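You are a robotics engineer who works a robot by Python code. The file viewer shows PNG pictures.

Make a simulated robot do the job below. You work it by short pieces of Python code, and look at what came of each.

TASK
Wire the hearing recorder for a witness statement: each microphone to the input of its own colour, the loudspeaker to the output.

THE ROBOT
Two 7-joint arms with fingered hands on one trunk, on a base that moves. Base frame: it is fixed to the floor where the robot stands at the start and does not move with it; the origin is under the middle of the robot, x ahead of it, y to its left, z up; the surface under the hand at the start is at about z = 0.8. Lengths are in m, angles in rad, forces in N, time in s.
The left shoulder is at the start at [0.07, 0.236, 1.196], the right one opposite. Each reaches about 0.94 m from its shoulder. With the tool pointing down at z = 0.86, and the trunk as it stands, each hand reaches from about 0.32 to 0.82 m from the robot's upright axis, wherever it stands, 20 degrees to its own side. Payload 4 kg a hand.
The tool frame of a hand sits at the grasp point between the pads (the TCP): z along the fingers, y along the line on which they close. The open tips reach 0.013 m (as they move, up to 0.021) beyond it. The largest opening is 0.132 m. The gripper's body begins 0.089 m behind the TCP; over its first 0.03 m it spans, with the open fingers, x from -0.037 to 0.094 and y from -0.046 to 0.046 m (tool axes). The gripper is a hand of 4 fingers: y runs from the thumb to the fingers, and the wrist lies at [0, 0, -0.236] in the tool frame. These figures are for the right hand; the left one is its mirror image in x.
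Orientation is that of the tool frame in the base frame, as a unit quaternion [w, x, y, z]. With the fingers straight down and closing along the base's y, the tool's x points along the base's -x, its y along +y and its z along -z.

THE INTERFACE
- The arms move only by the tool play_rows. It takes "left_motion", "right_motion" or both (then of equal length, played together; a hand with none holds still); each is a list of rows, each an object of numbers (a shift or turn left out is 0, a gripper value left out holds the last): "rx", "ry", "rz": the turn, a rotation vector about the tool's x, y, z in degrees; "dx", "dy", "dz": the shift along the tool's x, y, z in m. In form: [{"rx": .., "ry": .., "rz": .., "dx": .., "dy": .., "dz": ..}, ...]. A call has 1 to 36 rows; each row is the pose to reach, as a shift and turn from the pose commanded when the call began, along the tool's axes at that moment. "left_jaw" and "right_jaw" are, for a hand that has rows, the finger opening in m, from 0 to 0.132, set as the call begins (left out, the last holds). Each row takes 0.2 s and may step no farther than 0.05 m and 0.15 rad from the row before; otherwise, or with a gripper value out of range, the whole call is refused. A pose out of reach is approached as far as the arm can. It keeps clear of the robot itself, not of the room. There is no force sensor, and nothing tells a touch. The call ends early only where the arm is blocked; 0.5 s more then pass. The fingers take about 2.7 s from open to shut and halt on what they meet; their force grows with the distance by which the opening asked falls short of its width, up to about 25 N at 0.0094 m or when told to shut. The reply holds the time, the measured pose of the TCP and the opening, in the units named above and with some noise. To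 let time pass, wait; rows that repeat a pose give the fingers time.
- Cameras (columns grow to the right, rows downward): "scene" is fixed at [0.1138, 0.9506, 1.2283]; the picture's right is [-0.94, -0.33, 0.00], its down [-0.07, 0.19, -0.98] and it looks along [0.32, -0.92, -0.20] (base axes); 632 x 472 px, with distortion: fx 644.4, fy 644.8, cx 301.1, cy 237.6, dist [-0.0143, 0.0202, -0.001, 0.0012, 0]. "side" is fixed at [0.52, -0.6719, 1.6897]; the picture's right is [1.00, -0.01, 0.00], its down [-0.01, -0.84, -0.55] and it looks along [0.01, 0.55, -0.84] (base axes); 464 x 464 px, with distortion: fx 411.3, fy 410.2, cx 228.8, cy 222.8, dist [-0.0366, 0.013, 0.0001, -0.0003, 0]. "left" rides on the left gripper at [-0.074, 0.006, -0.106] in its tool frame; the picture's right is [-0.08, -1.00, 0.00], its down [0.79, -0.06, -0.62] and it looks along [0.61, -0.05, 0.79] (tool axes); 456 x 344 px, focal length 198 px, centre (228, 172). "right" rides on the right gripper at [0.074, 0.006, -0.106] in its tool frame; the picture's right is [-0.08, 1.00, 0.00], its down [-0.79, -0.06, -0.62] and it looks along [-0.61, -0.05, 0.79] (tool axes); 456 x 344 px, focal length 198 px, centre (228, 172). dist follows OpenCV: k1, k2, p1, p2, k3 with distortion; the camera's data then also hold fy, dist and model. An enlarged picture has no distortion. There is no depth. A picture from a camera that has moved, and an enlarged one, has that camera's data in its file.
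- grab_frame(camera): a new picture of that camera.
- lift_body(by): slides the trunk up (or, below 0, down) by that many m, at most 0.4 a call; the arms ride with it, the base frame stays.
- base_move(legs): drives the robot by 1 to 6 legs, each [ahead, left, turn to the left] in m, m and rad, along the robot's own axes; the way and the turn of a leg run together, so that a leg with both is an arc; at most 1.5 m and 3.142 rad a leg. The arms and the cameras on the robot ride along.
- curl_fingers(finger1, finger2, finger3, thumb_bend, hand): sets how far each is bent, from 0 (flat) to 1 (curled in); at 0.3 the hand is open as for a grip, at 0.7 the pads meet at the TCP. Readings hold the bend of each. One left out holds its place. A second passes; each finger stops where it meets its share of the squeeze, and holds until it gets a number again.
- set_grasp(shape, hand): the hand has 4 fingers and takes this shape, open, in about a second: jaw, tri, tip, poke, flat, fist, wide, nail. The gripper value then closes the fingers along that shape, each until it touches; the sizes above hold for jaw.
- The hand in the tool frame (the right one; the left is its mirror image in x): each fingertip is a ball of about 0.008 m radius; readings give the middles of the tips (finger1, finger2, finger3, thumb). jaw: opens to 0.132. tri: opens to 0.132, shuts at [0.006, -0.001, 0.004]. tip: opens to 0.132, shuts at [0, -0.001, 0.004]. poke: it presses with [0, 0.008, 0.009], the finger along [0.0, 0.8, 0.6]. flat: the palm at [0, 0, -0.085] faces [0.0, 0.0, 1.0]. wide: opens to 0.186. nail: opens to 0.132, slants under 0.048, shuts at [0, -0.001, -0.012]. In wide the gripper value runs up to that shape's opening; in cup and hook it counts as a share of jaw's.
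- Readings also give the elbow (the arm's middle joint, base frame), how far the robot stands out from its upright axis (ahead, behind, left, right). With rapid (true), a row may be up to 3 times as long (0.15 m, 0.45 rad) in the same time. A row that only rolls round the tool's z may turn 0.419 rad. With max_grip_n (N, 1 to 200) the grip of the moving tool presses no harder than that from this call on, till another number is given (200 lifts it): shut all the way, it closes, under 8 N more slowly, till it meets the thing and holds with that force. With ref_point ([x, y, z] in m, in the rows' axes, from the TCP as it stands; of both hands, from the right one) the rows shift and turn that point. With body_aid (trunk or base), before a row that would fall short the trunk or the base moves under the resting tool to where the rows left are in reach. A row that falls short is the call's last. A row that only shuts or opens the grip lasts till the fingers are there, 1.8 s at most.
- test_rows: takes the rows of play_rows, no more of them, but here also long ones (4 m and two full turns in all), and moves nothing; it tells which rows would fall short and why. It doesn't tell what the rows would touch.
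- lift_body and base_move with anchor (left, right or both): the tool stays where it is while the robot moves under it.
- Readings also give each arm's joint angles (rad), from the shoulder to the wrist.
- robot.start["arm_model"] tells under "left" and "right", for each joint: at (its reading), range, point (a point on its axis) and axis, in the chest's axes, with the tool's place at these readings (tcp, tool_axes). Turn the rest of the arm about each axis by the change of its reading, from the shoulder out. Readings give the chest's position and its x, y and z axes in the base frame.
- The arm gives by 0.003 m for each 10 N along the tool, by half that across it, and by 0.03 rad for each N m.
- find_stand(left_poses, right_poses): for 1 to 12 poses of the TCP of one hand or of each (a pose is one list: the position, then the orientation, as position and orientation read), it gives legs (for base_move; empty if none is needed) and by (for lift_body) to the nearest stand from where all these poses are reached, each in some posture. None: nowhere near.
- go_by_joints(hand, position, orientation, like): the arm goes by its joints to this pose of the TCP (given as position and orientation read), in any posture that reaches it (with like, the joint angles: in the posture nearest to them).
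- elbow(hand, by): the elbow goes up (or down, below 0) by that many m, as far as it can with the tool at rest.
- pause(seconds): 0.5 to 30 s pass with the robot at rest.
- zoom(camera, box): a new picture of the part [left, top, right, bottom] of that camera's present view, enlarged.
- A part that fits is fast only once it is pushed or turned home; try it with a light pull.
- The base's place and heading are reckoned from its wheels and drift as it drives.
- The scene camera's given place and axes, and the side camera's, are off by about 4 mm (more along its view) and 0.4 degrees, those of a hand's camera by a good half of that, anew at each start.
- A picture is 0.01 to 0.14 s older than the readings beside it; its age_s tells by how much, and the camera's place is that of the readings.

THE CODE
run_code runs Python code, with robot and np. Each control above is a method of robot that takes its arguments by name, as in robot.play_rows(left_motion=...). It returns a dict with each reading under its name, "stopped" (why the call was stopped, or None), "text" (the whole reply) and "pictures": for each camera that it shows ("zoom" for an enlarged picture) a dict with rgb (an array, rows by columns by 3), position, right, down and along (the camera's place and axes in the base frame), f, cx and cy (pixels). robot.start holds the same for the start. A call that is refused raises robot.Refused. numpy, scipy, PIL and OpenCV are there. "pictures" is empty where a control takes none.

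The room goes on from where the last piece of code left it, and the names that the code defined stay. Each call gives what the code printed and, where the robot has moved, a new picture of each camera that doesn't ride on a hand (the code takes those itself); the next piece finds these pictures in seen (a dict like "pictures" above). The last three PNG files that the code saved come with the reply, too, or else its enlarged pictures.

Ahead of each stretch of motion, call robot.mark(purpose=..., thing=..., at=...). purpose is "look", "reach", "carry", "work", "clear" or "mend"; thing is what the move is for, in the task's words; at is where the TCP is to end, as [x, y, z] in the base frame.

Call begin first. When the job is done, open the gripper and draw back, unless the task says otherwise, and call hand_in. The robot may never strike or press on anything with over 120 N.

Request:
begin()

```text
The code runs in /workdir/runs/start0.
time: 0.0
left_position: [0.4844, -0.0227, 1.121]
left_orientation: [0.0, 0.0, 1.0, 0.001]
left_width: 0.1317
left_shape: jaw
left_bend: [0.3, 0.3, 0.3, 0.3]
left_fingertips: [[-0.0231, 0.074, 0.0053], [-0.0001, 0.0743, 0.0057], [0.0234, 0.0745, 0.0049], [0.0, -0.0757, 0.0038]]
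left_joint angles: [2.293, 0.089, -1.801, 1.522, -1.461, 0.723, -1.752]
left_elbow: [0.3371, 0.2346, 1.4228]
right_position: [0.3934, -0.3536, 1.0804]
right_orientation: [0.0, 0.0, 1.0, 0.001]
right_width: 0.1319
right_shape: jaw
right_bend: [0.3, 0.3, 0.3, 0.3]
right_fingertips: [[0.023, 0.0738, 0.0045], [0.0004, 0.0742, 0.0044], [-0.0225, 0.0735, 0.0049], [0.0, -0.0745, 0.0036]]
right_joint angles: [-0.113, 2.299, 0.379, 2.199, -1.237, 0.686, 0.935]
right_elbow: [0.1245, -0.4846, 1.432]
trunk travel left (down, up): [-0.675, 0.265]
robot x, y, heading: [-0.0019, -0.0002, -0.0]
stands out: [0.585, 0.288, 0.304, 0.573]
chest position: [0.0025, -0.0016, 1.1952]
chest axes: [[1.0, 0.0, -0.0029], [0.0, 1.0, 0.0014], [0.0029, -0.0014, 1.0]]
at 0 s; pictures: scene, side
```

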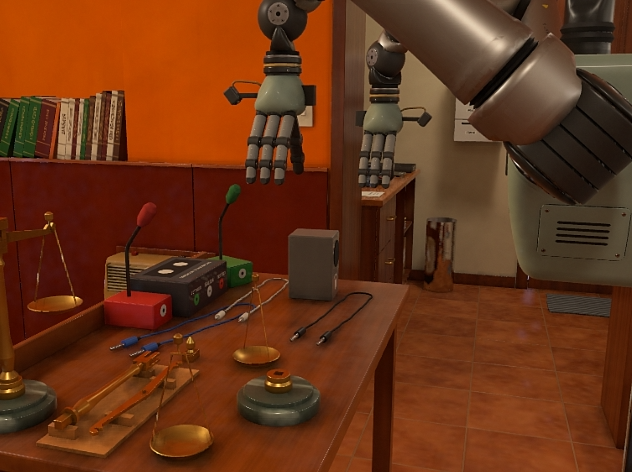

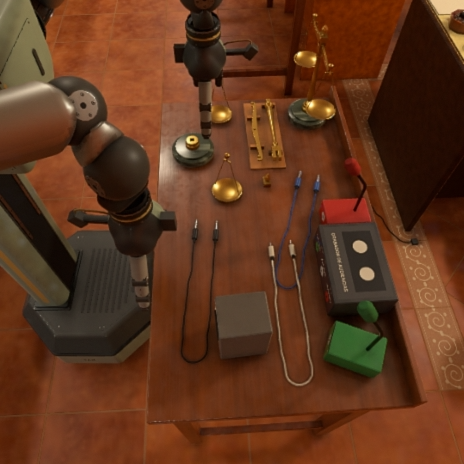

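```python
import json
from PIL import Image
def save(p,name,s=1):
    im=Image.fromarray(np.asarray(p['rgb']).astype('uint8'))
    if s!=1: im=im.resize((int(im.width*s),int(im.height*s)),Image.LANCZOS)
    im.save(name)
print(robot.start.keys())
for k,v in robot.start['pictures'].items():
    print(k,{a:b for a,b in v.items() if a!='rgb'})
print(robot.start['arm_model'])
r=robot.zoom(camera='scene',box=[90,180,390,380]); print(r['text']); z1=r['pictures']['zoom']; save(z1,'z1.png')
print({a:b for a,b in z1.items() if a!='rgb'}, z1['rgb'].shape)
r=robot.zoom(camera='side',box=[170,150,410,400]); z2=r['pictures']['zoom']; save(z2,'z2.png')
print({a:b for a,b in z2.items() if a!='rgb'}, z2['rgb'].shape)
l=robot.grab_frame(camera='left')['pictures']['left']; rr=robot.grab_frame(camera='right')['pictures']['right']
Image.fromarray(np.hstack([l['rgb'],rr['rgb']])).resize((1824,688),Image.LANCZOS).save('h.png')
```

```text
dict_keys(['stopped', 'text', 'time', 'left_position', 'left_orientation', 'left_width', 'left_shape', 'left_bend', 'left_fingertips', 'left_joint angles', 'left_elbow', 'right_position', 'right_orientation', 'right_width', 'right_shape', 'right_bend', 'right_fingertips', 'right_joint angles', 'right_elbow', 'trunk travel left (down, up)', 'robot x, y, heading', 'stands out', 'chest position', 'chest axes', 'pictures', 'arm_model'])
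scene {'position': array([0.1138, 0.9506, 1.2283]), 'right': array([-0.9435, -0.3314,  0.    ]), 'down': array([-0.0662,  0.1883, -0.9799]), 'along': array([ 0.3247, -0.9245, -0.1996]), 'f': 644.4, 'cx': 301.1, 'cy': 237.6, 'fy': 644.8, 'dist': array([-0.0143,  0.0202, -0.001 ,  0.0012,  0.    ]), 'model': 'radial', 'age_s': 0.118}
right {'position': array([ 0.3203, -0.3469,  1.1865]), 'right': array([ 7.900e-02,  9.969e-01, -7.000e-04]), 'down': array([ 0.7845, -0.0618,  0.617 ]), 'along': array([ 0.615 , -0.0493, -0.7869]), 'f': 198.5, 'cx': 228.0, 'cy': 172.0, 'age_s': 0.105}
left {'position': array([ 0.5585, -0.017 ,  1.2272]), 'right': array([ 7.870e-02, -9.969e-01, -5.000e-04]), 'down': array([-0.7845, -0.0623,  0.617 ]), 'along': array([-0.6152, -0.0482, -0.7869]), 'f': 198.5, 'cx': 228.0, 'cy': 172.0, 'age_s': 0.112}
side {'position': array([ 0.52  , -0.6719,  1.6897]), 'right': array([ 0.9999, -0.0128,  0.    ]), 'down': array([-0.0107, -0.8374, -0.5464]), 'along': array([ 0.007 ,  0.5464, -0.8375]), 'f': 411.3, 'cx': 228.8, 'cy': 222.8, 'fy': 410.2, 'dist': array([-0.0366,  0.013 ,  0.0001, -0.0003,  0.    ]), 'model': 'radial', 'age_s': 0.129}
{'left': {'at': [2.29266, 0.08919, -1.80101, 1.52228, -1.46032, 0.72309, -1.75266], 'range': [[-1.15192, 2.96706], [-0.40143, 2.56563], [-2.56563, 2.56563], [0.03491, 2.51327], [-1.46608, 1.46608], [-2.00713, 2.00713], [-3.00197, 3.00197]], 'point': [[0.0666, 0.164, 0.0002], [0.0666, 0.2372, 0.0001], [0.1443, 0.2466, 0.0689], [0.3324, 0.238, 0.2259], [0.426, -0.0279, 0.2245], [0.4773, -0.0186, 0.1658], [0.4776, -0.0187, 0.1108]], 'axis': [[0.0, -1.0, 0.0014], [-0.663, 0.0011, 0.7486], [-0.7457, -0.09, -0.6602], [0.6303, 0.2261, -0.7427], [-0.7343, -0.1368, -0.6649], [-0.1809, 0.9835, -0.0026], [-0.0047, 0.0017, 1.0]], 'slides':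 [False, False, False, False, False, False, False], 'tcp': [0.4784, -0.019, -0.0705], 'tool_axes': [[-1.0, -0.0001, -0.0047], [-0.0001, 1.0, -0.0017], [0.0047, -0.0017, -1.0]]}, 'right': {'at': [-0.1138, 2.29877, 0.37891, 2.19859, -1.23744, 0.68539, 0.93567], 'range': [[-1.15192, 2.96706], [-0.40143, 2.56563], [-2.56563, 2.56563], [0.03491, 2.51327], [-1.46608, 1.46608], [-2.00713, 2.00713], [-3.00197, 3.00197]], 'point': [[0.0666, -0.1605, 0.0007], [0.0666, -0.2338, 0.0008], [0.0742, -0.3115, 0.0698], [0.1221, -0.485, 0.2363], [0.3457, -0.3209, 0.1861], [0.386, -0.3504, 0.1255], [0.3863, -0.3505, 0.0705]], 'axis': [[0.0, -1.0, 0.0014], [-0.9939, 0.0002, 0.1107], [0.0737, -0.7455, 0.6624], [-0.2908, 0.6193, 0.7293], [0.6199, -0.4587, 0.6366], [0.5935, 0.8048, 0.0019], [0.0049, -0.0013, -1.0]], 'slides': [False, False, False, False, False, False, False], 'tcp': [0.3872, -0.3508, -0.1108], 'tool_axes': [[-1.0, 0.0003, -0.0049], [0.0003, 1.0, -0.0013], [0.0049, -0.0013, -1.0]]}}
2.10 times; it has an f, cx and cy of its own
{'position': array([0.1138, 0.9506, 1.2283]), 'right': array([-0.9435, -0.3314,  0.    ]), 'down': array([-0.0662,  0.1883, -0.9799]), 'along': array([ 0.3247, -0.9245, -0.1996]), 'f': 1354.0, 'cx': 445.0, 'cy': 146.6, 'age_s': 0.118} (472, 632, 3)
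{'position': array([ 0.52  , -0.6719,  1.6897]), 'right': array([ 0.9999, -0.0128,  0.    ]), 'down': array([-0.0107, -0.8374, -0.5464]), 'along': array([ 0.007 ,  0.5464, -0.8375]), 'f': 752.8, 'cx': 118.1, 'cy': 134.6, 'age_s': 0.129} (464, 464, 3)
at 0 s; pictures: z1.png, z2.png, h.png
```

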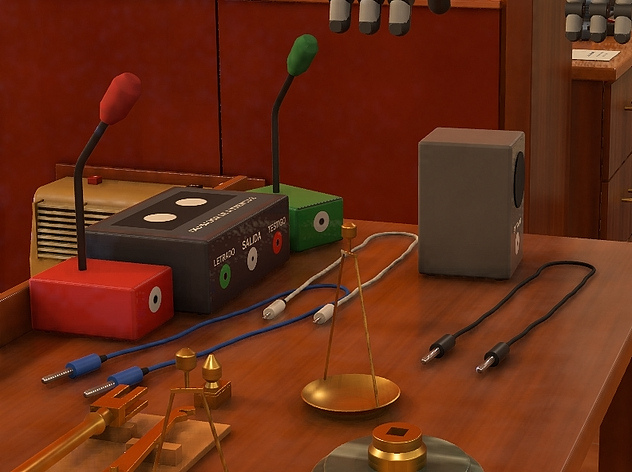

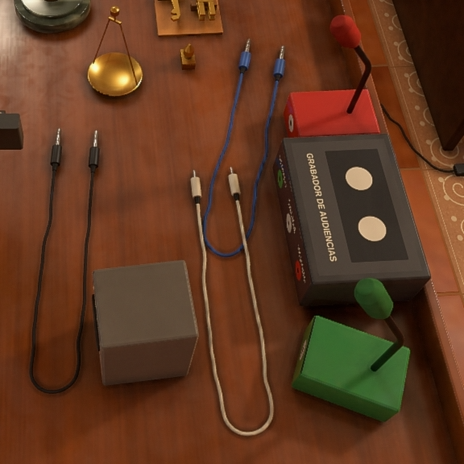

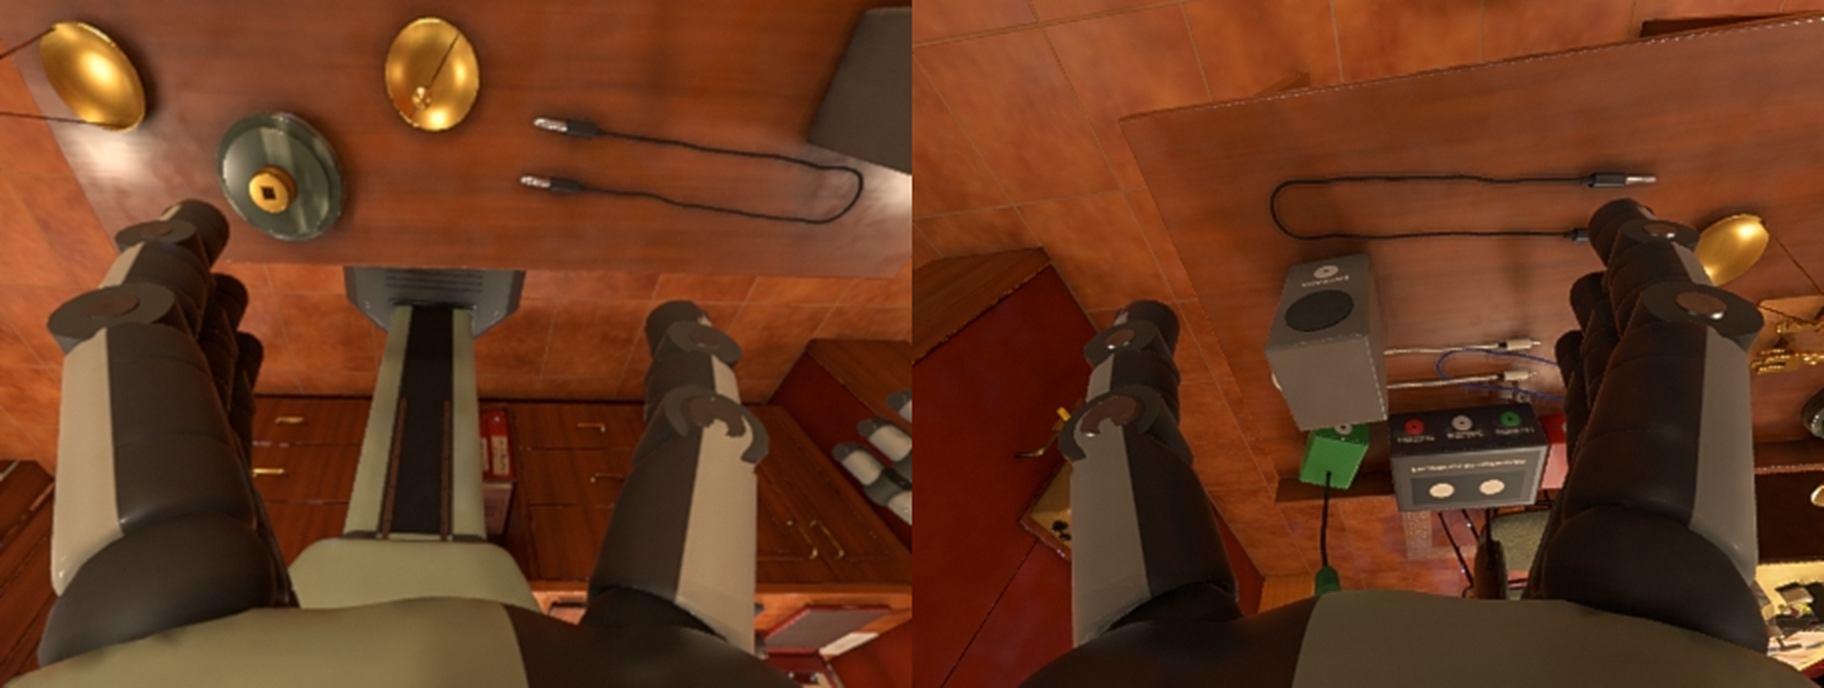

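```python
def zoom(cam,box,name=None,s=1):
    p=robot.zoom(camera=cam,box=box)['pictures']['zoom']
    if name: save(p,name,s)
    return p
zA=zoom('scene',[150,262,256,340],'a.png',2)
zB=zoom('scene',[100,300,206,378],'b.png',2)
zC=zoom('scene',[255,275,361,353],'c.png',2)
```

```text
at 0 s; pictures: a.png, b.png, c.png
```

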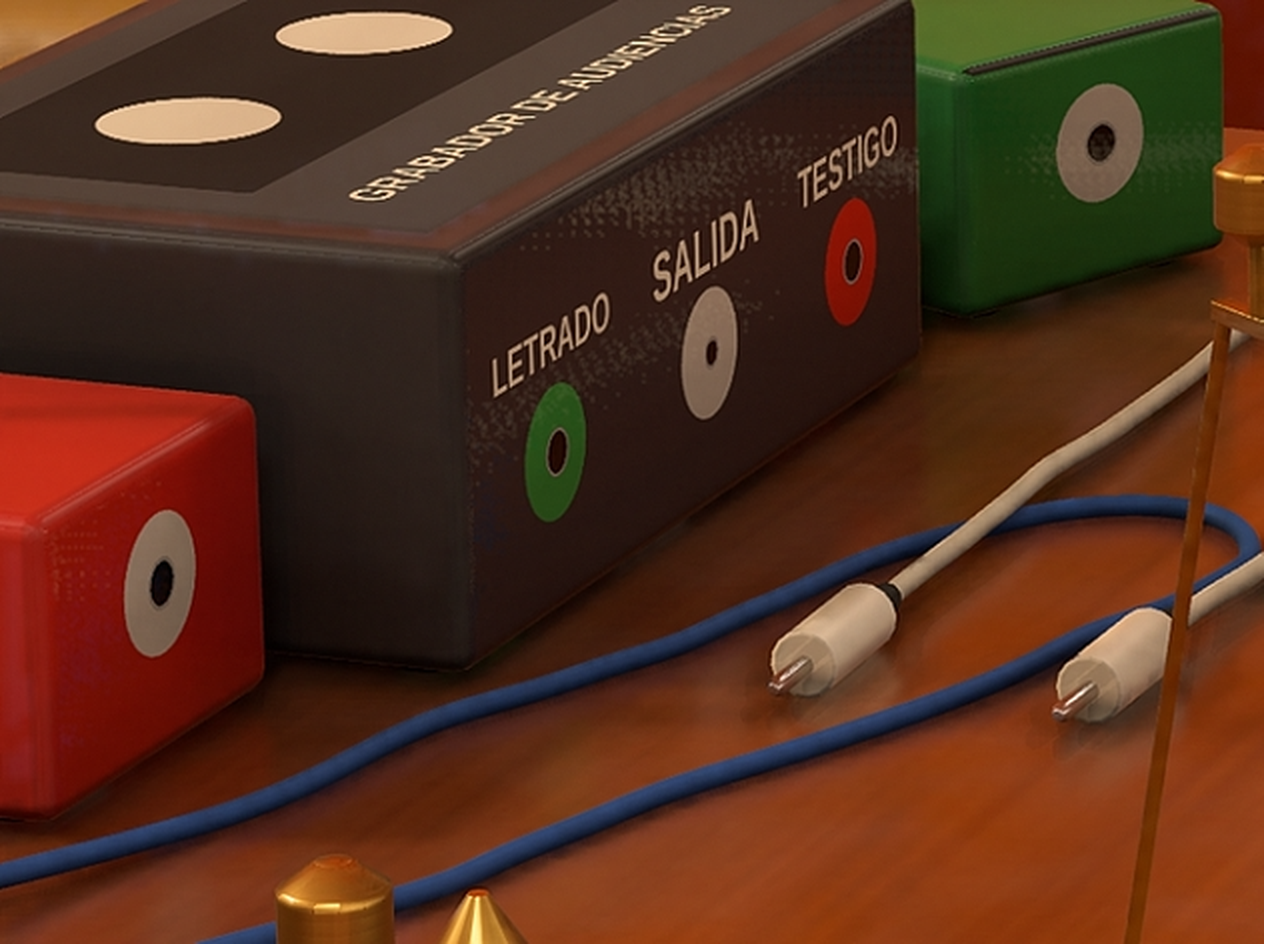

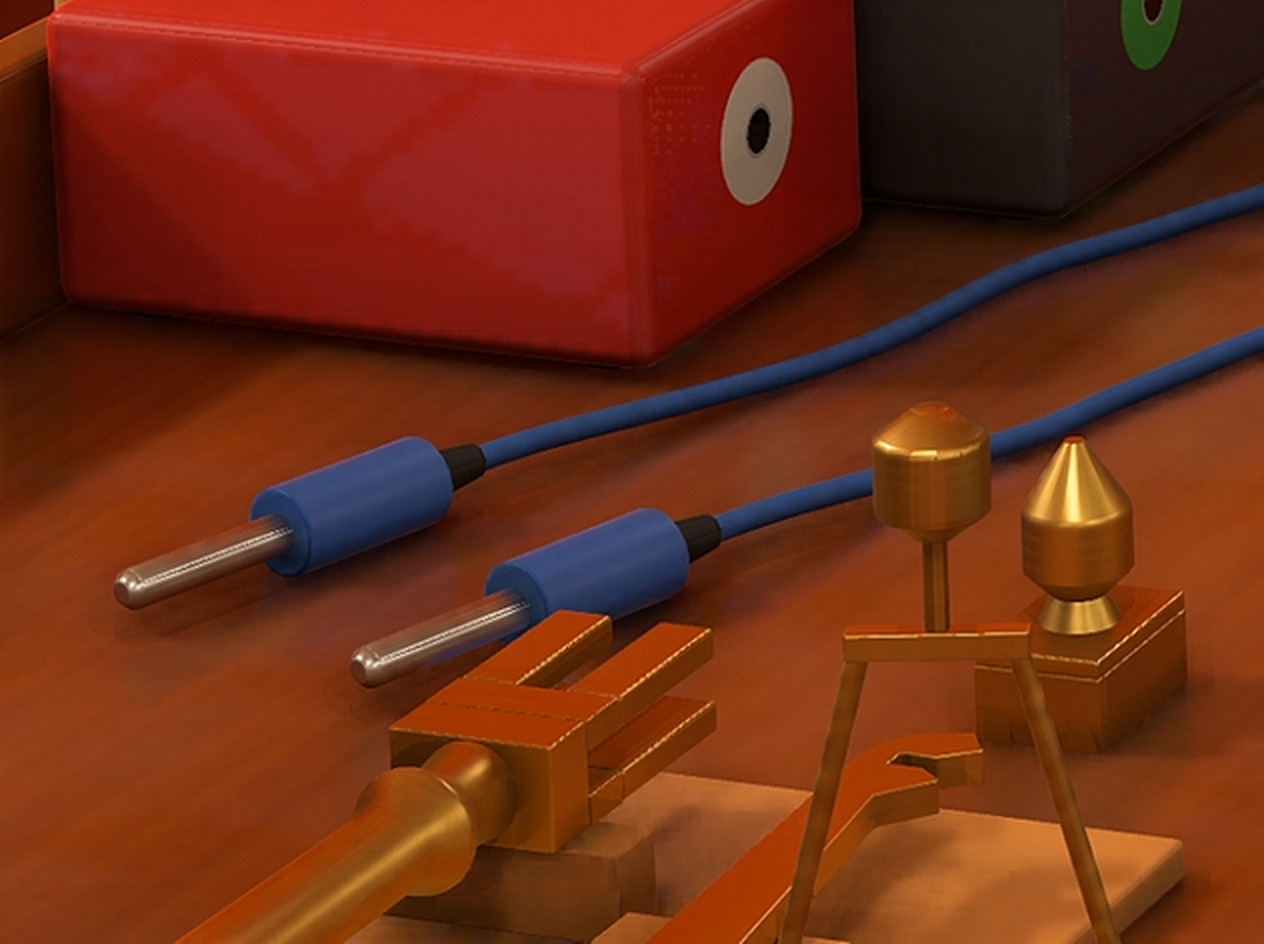

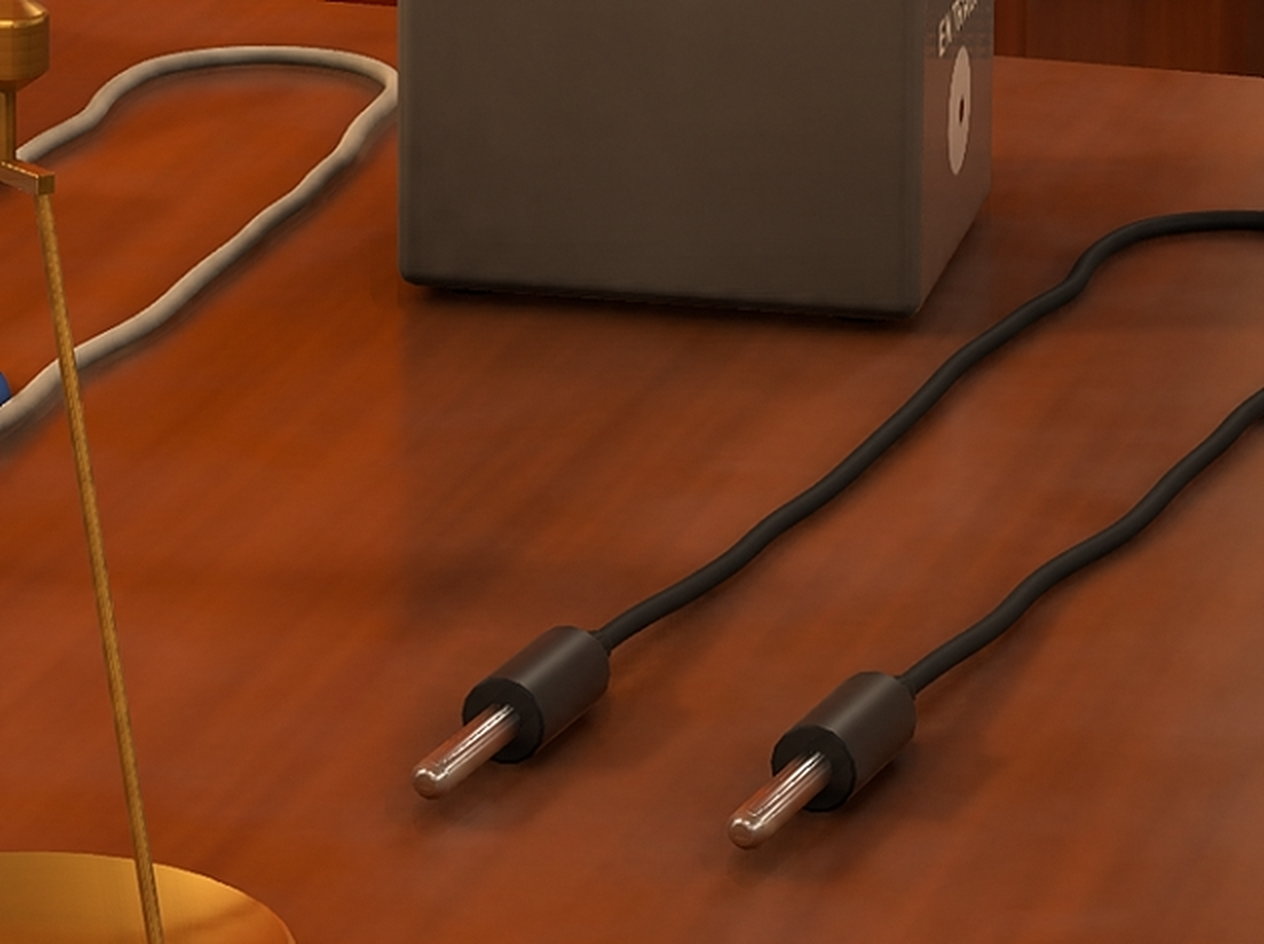

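```python
sA=zoom('side',[285,190,405,310],'a.png',2.5)
sB=zoom('side',[295,280,415,400],'b.png',2.5)
sC=zoom('side',[170,280,290,400],'c.png',2.5)
for z in (zA,zB,zC,sA,sB,sC): print(z['f'],z['cx'],z['cy'],z['rgb'].shape)
```

```text
3830.1 899.9 -141.0 (472, 632, 3)
3824.0 1197.1 -366.8 (472, 632, 3)
3839.2 275.1 -219.2 (472, 632, 3)
1571.6 -214.9 126.8 (464, 464, 3)
1557.1 -250.8 -217.5 (464, 464, 3)
1570.4 227.2 -219.4 (464, 464, 3)
at 0 s; pictures: a.png, b.png, c.png
```

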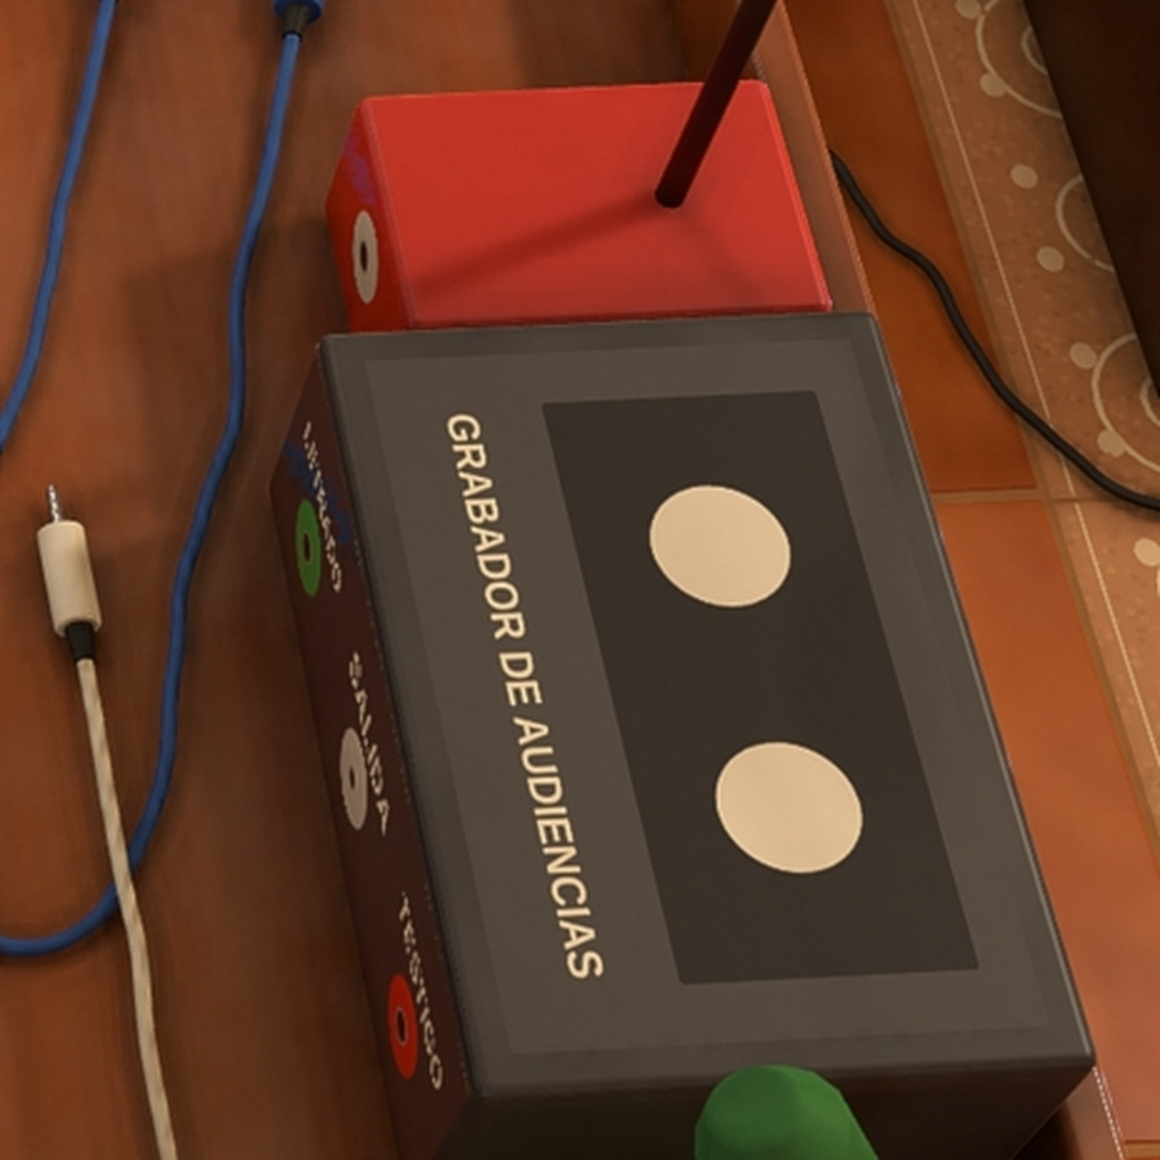

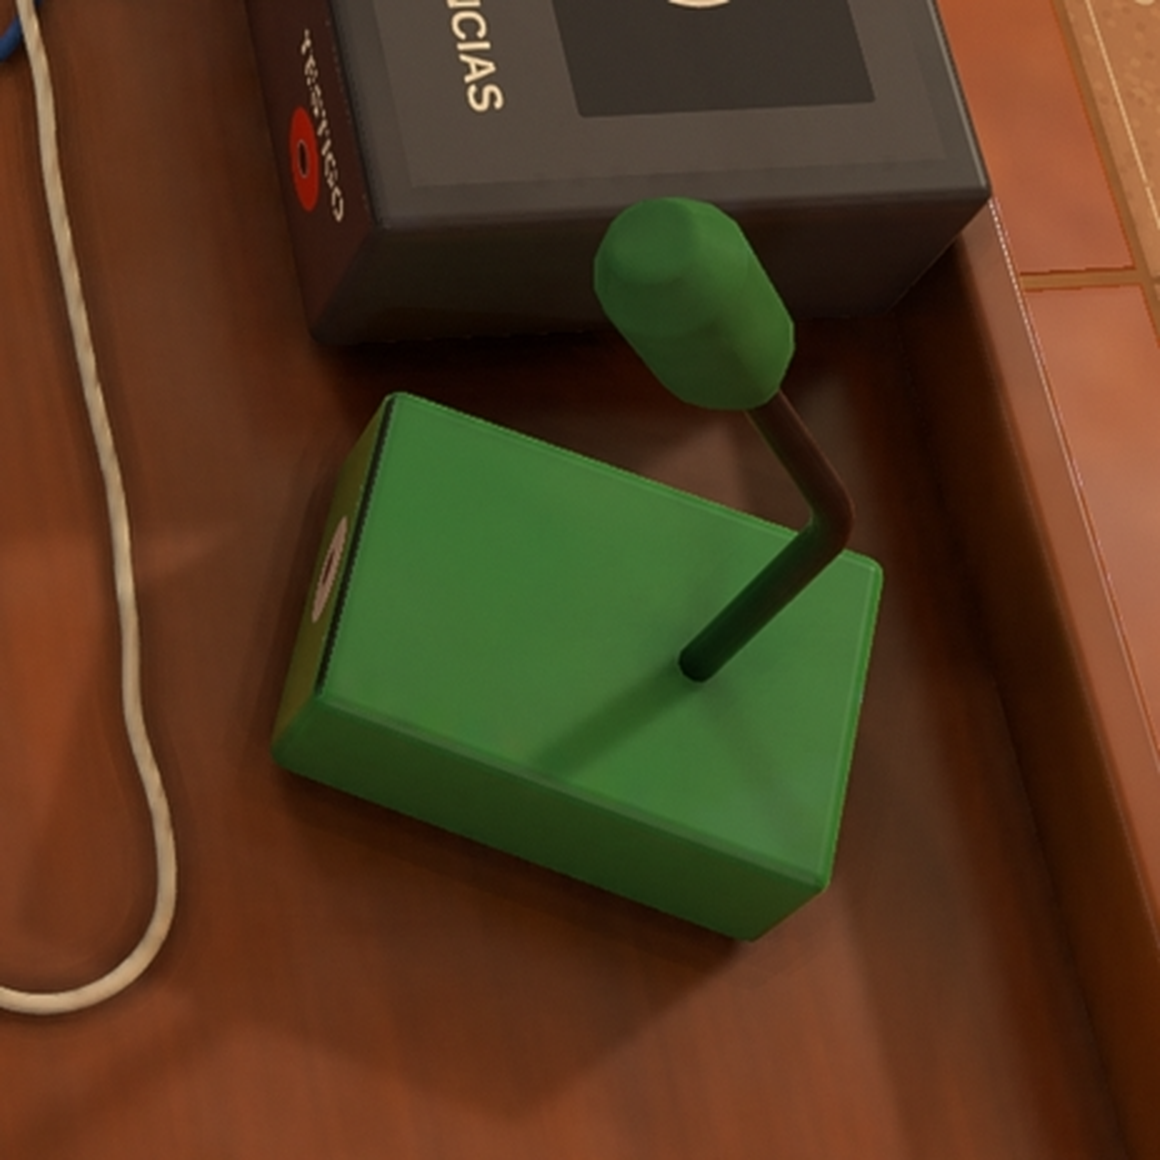

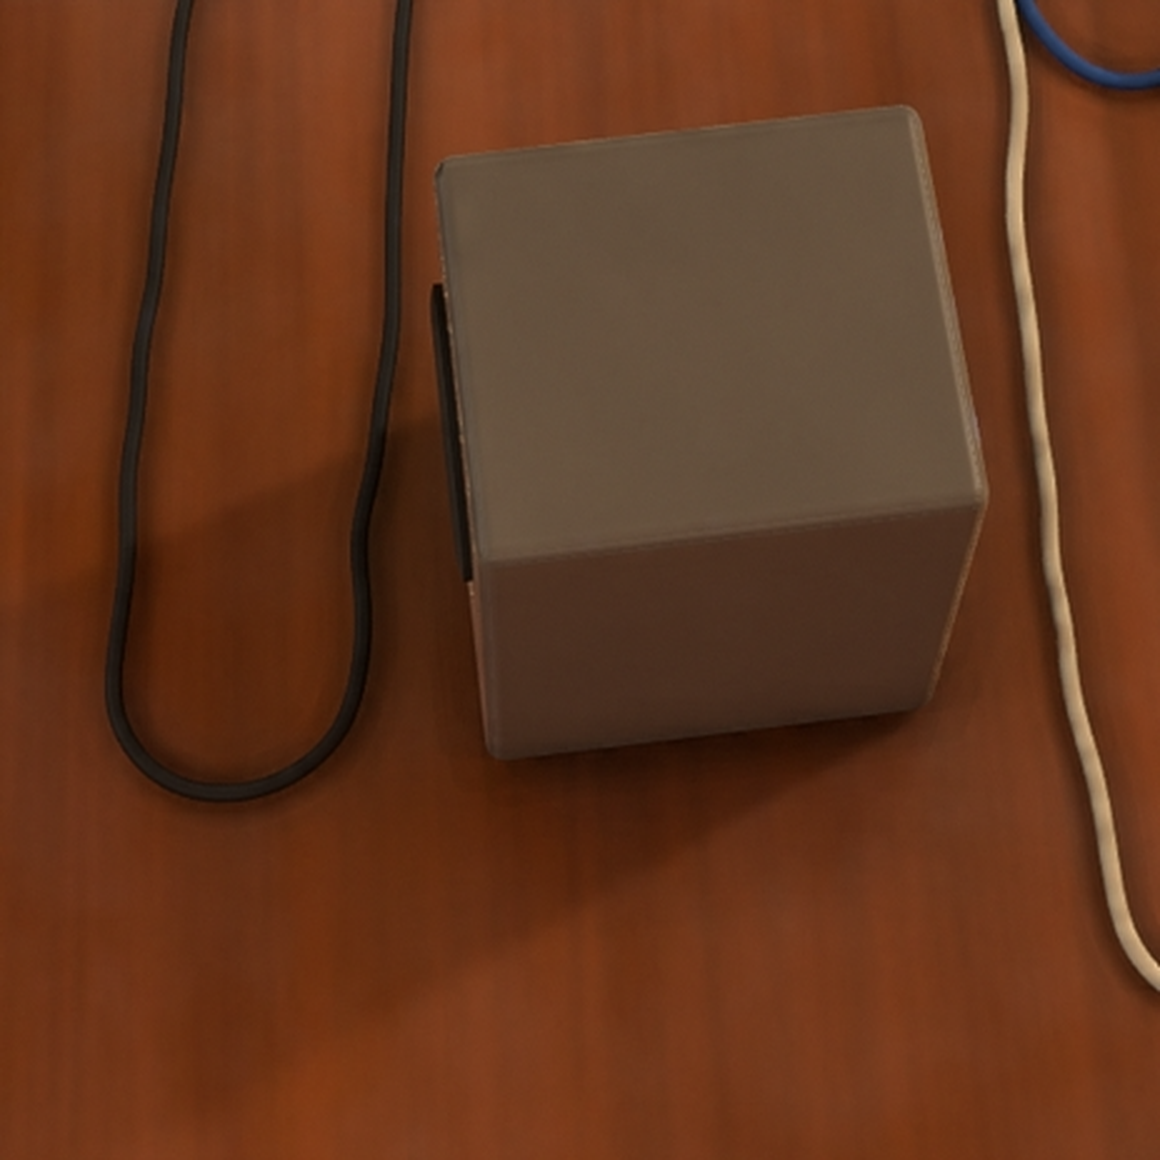

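```python
sD=zoom('side',[255,160,355,260],'a.png',2.5)
sE=zoom('side',[165,195,245,275],'b.png',2.5)
hA=zoom('right',[180,155,340,275],'c.png',3)
print({a:b for a,b in hA.items() if a!='rgb'},hA['rgb'].shape)
```

```text
{'position': array([ 0.3203, -0.3469,  1.1865]), 'right': array([ 7.900e-02,  9.969e-01, -7.000e-04]), 'down': array([ 0.7845, -0.0618,  0.617 ]), 'along': array([ 0.615 , -0.0493, -0.7869]), 'f': 565.7, 'cx': 136.8, 'cy': 49.5, 'age_s': 0.105} (344, 456, 3)
at 0 s; pictures: a.png, b.png, c.png
```

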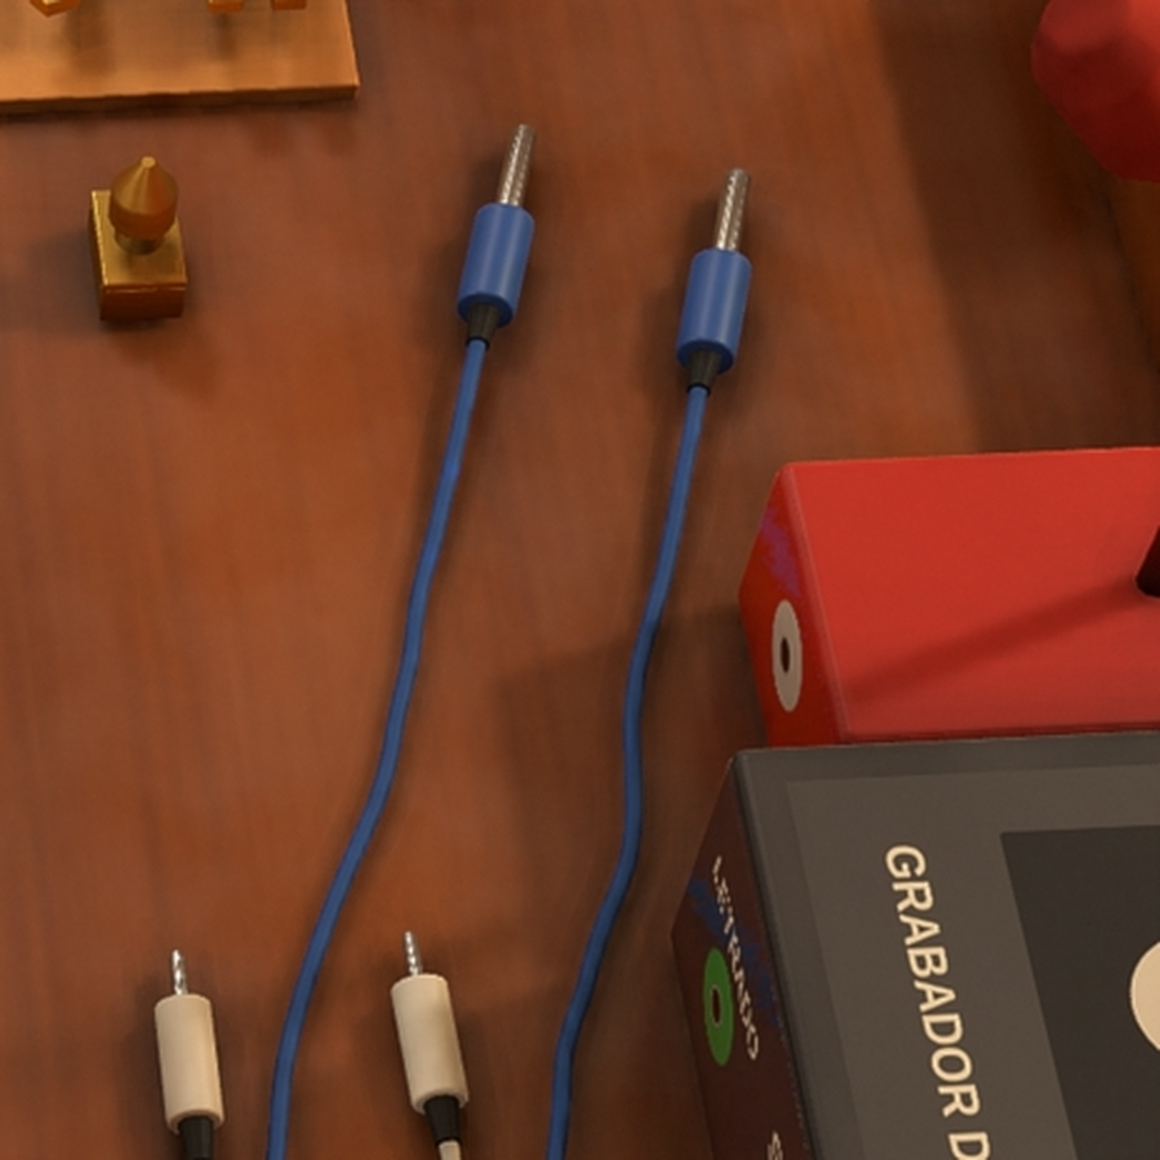

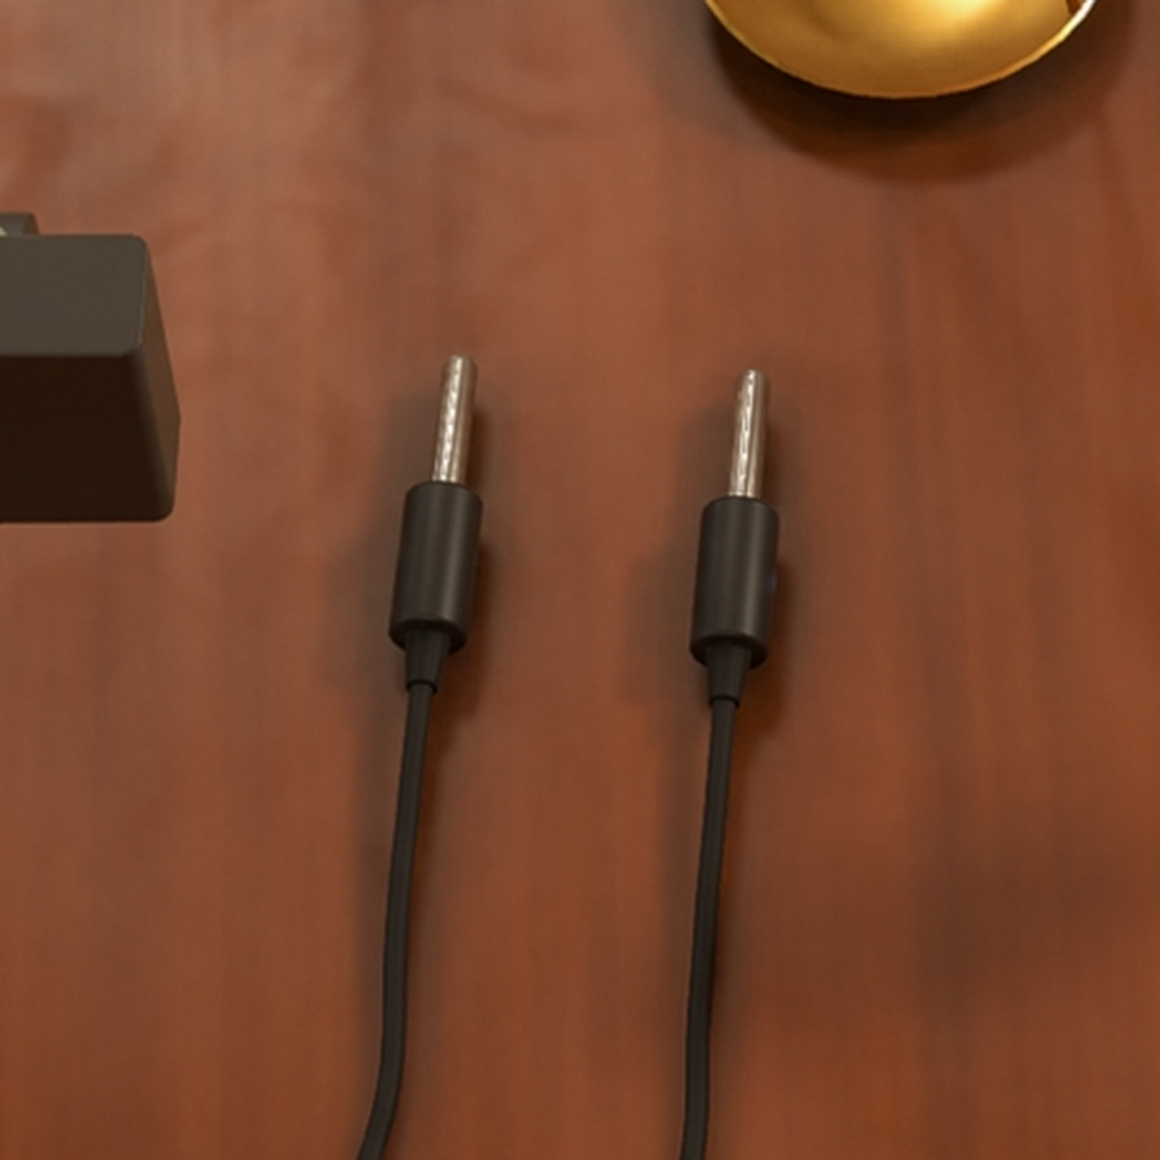

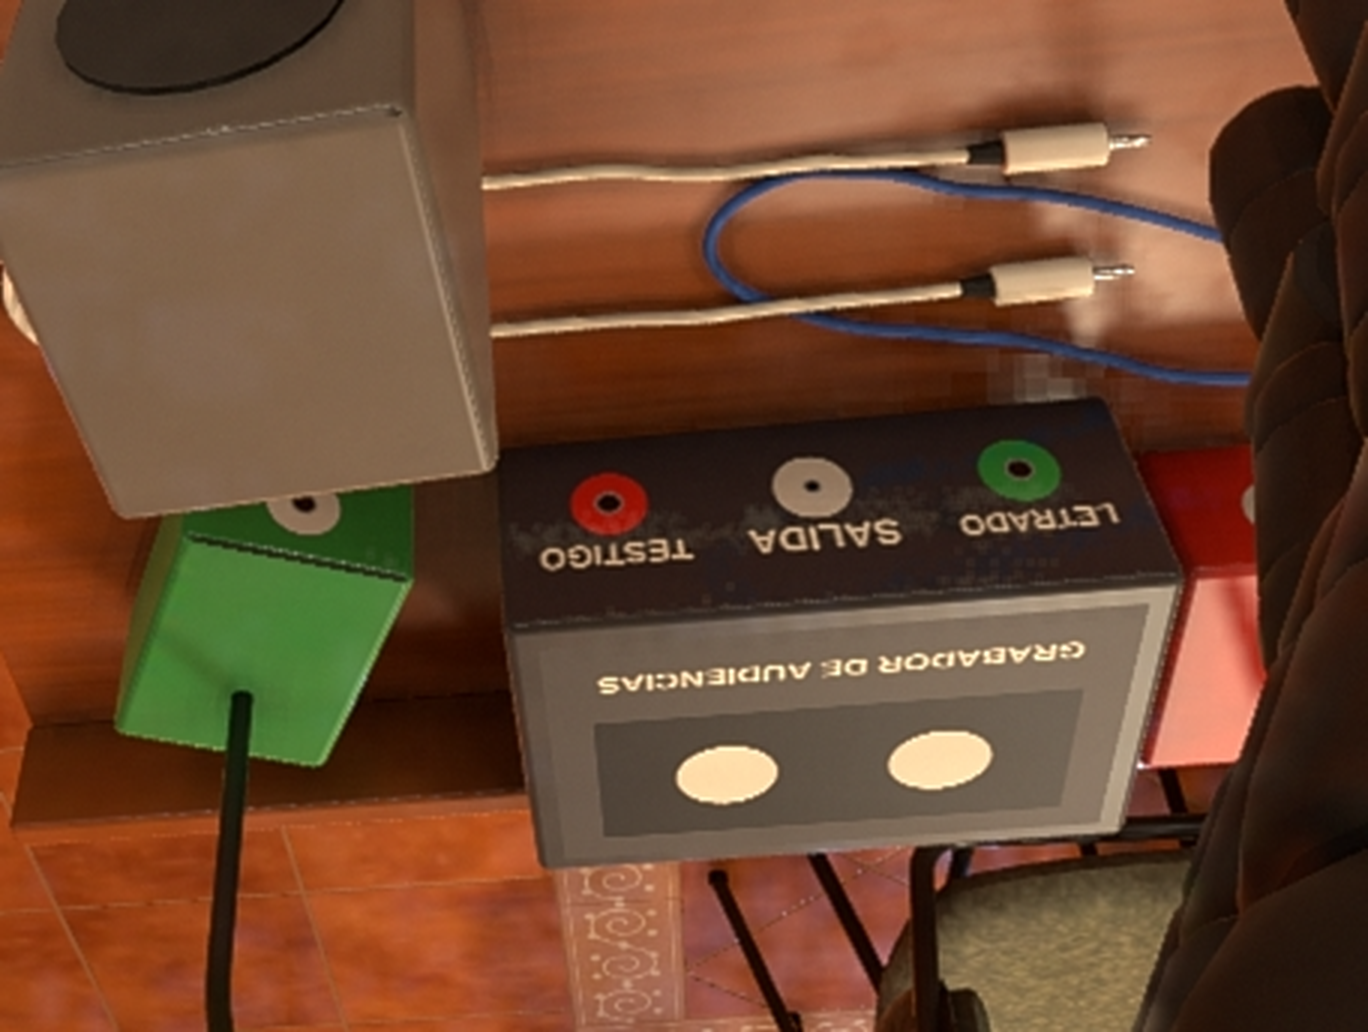

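```python
hB=zoom('right',[165,110,265,185],'a.png',3)
hC=zoom('right',[310,65,390,125],'b.png',3)
hD=zoom('left',[240,45,320,105],'c.png',3)
print({a:b for a,b in hD.items() if a!='rgb'},hD['rgb'].shape)
```

```text
{'position': array([ 0.5585, -0.017 ,  1.2272]), 'right': array([ 7.870e-02, -9.969e-01, -5.000e-04]), 'down': array([-0.7845, -0.0623,  0.617 ]), 'along': array([-0.6152, -0.0482, -0.7869]), 'f': 1131.3, 'cx': -68.4, 'cy': 724.9, 'age_s': 0.112} (344, 456, 3)
at 0 s; pictures: a.png, b.png, c.png
```

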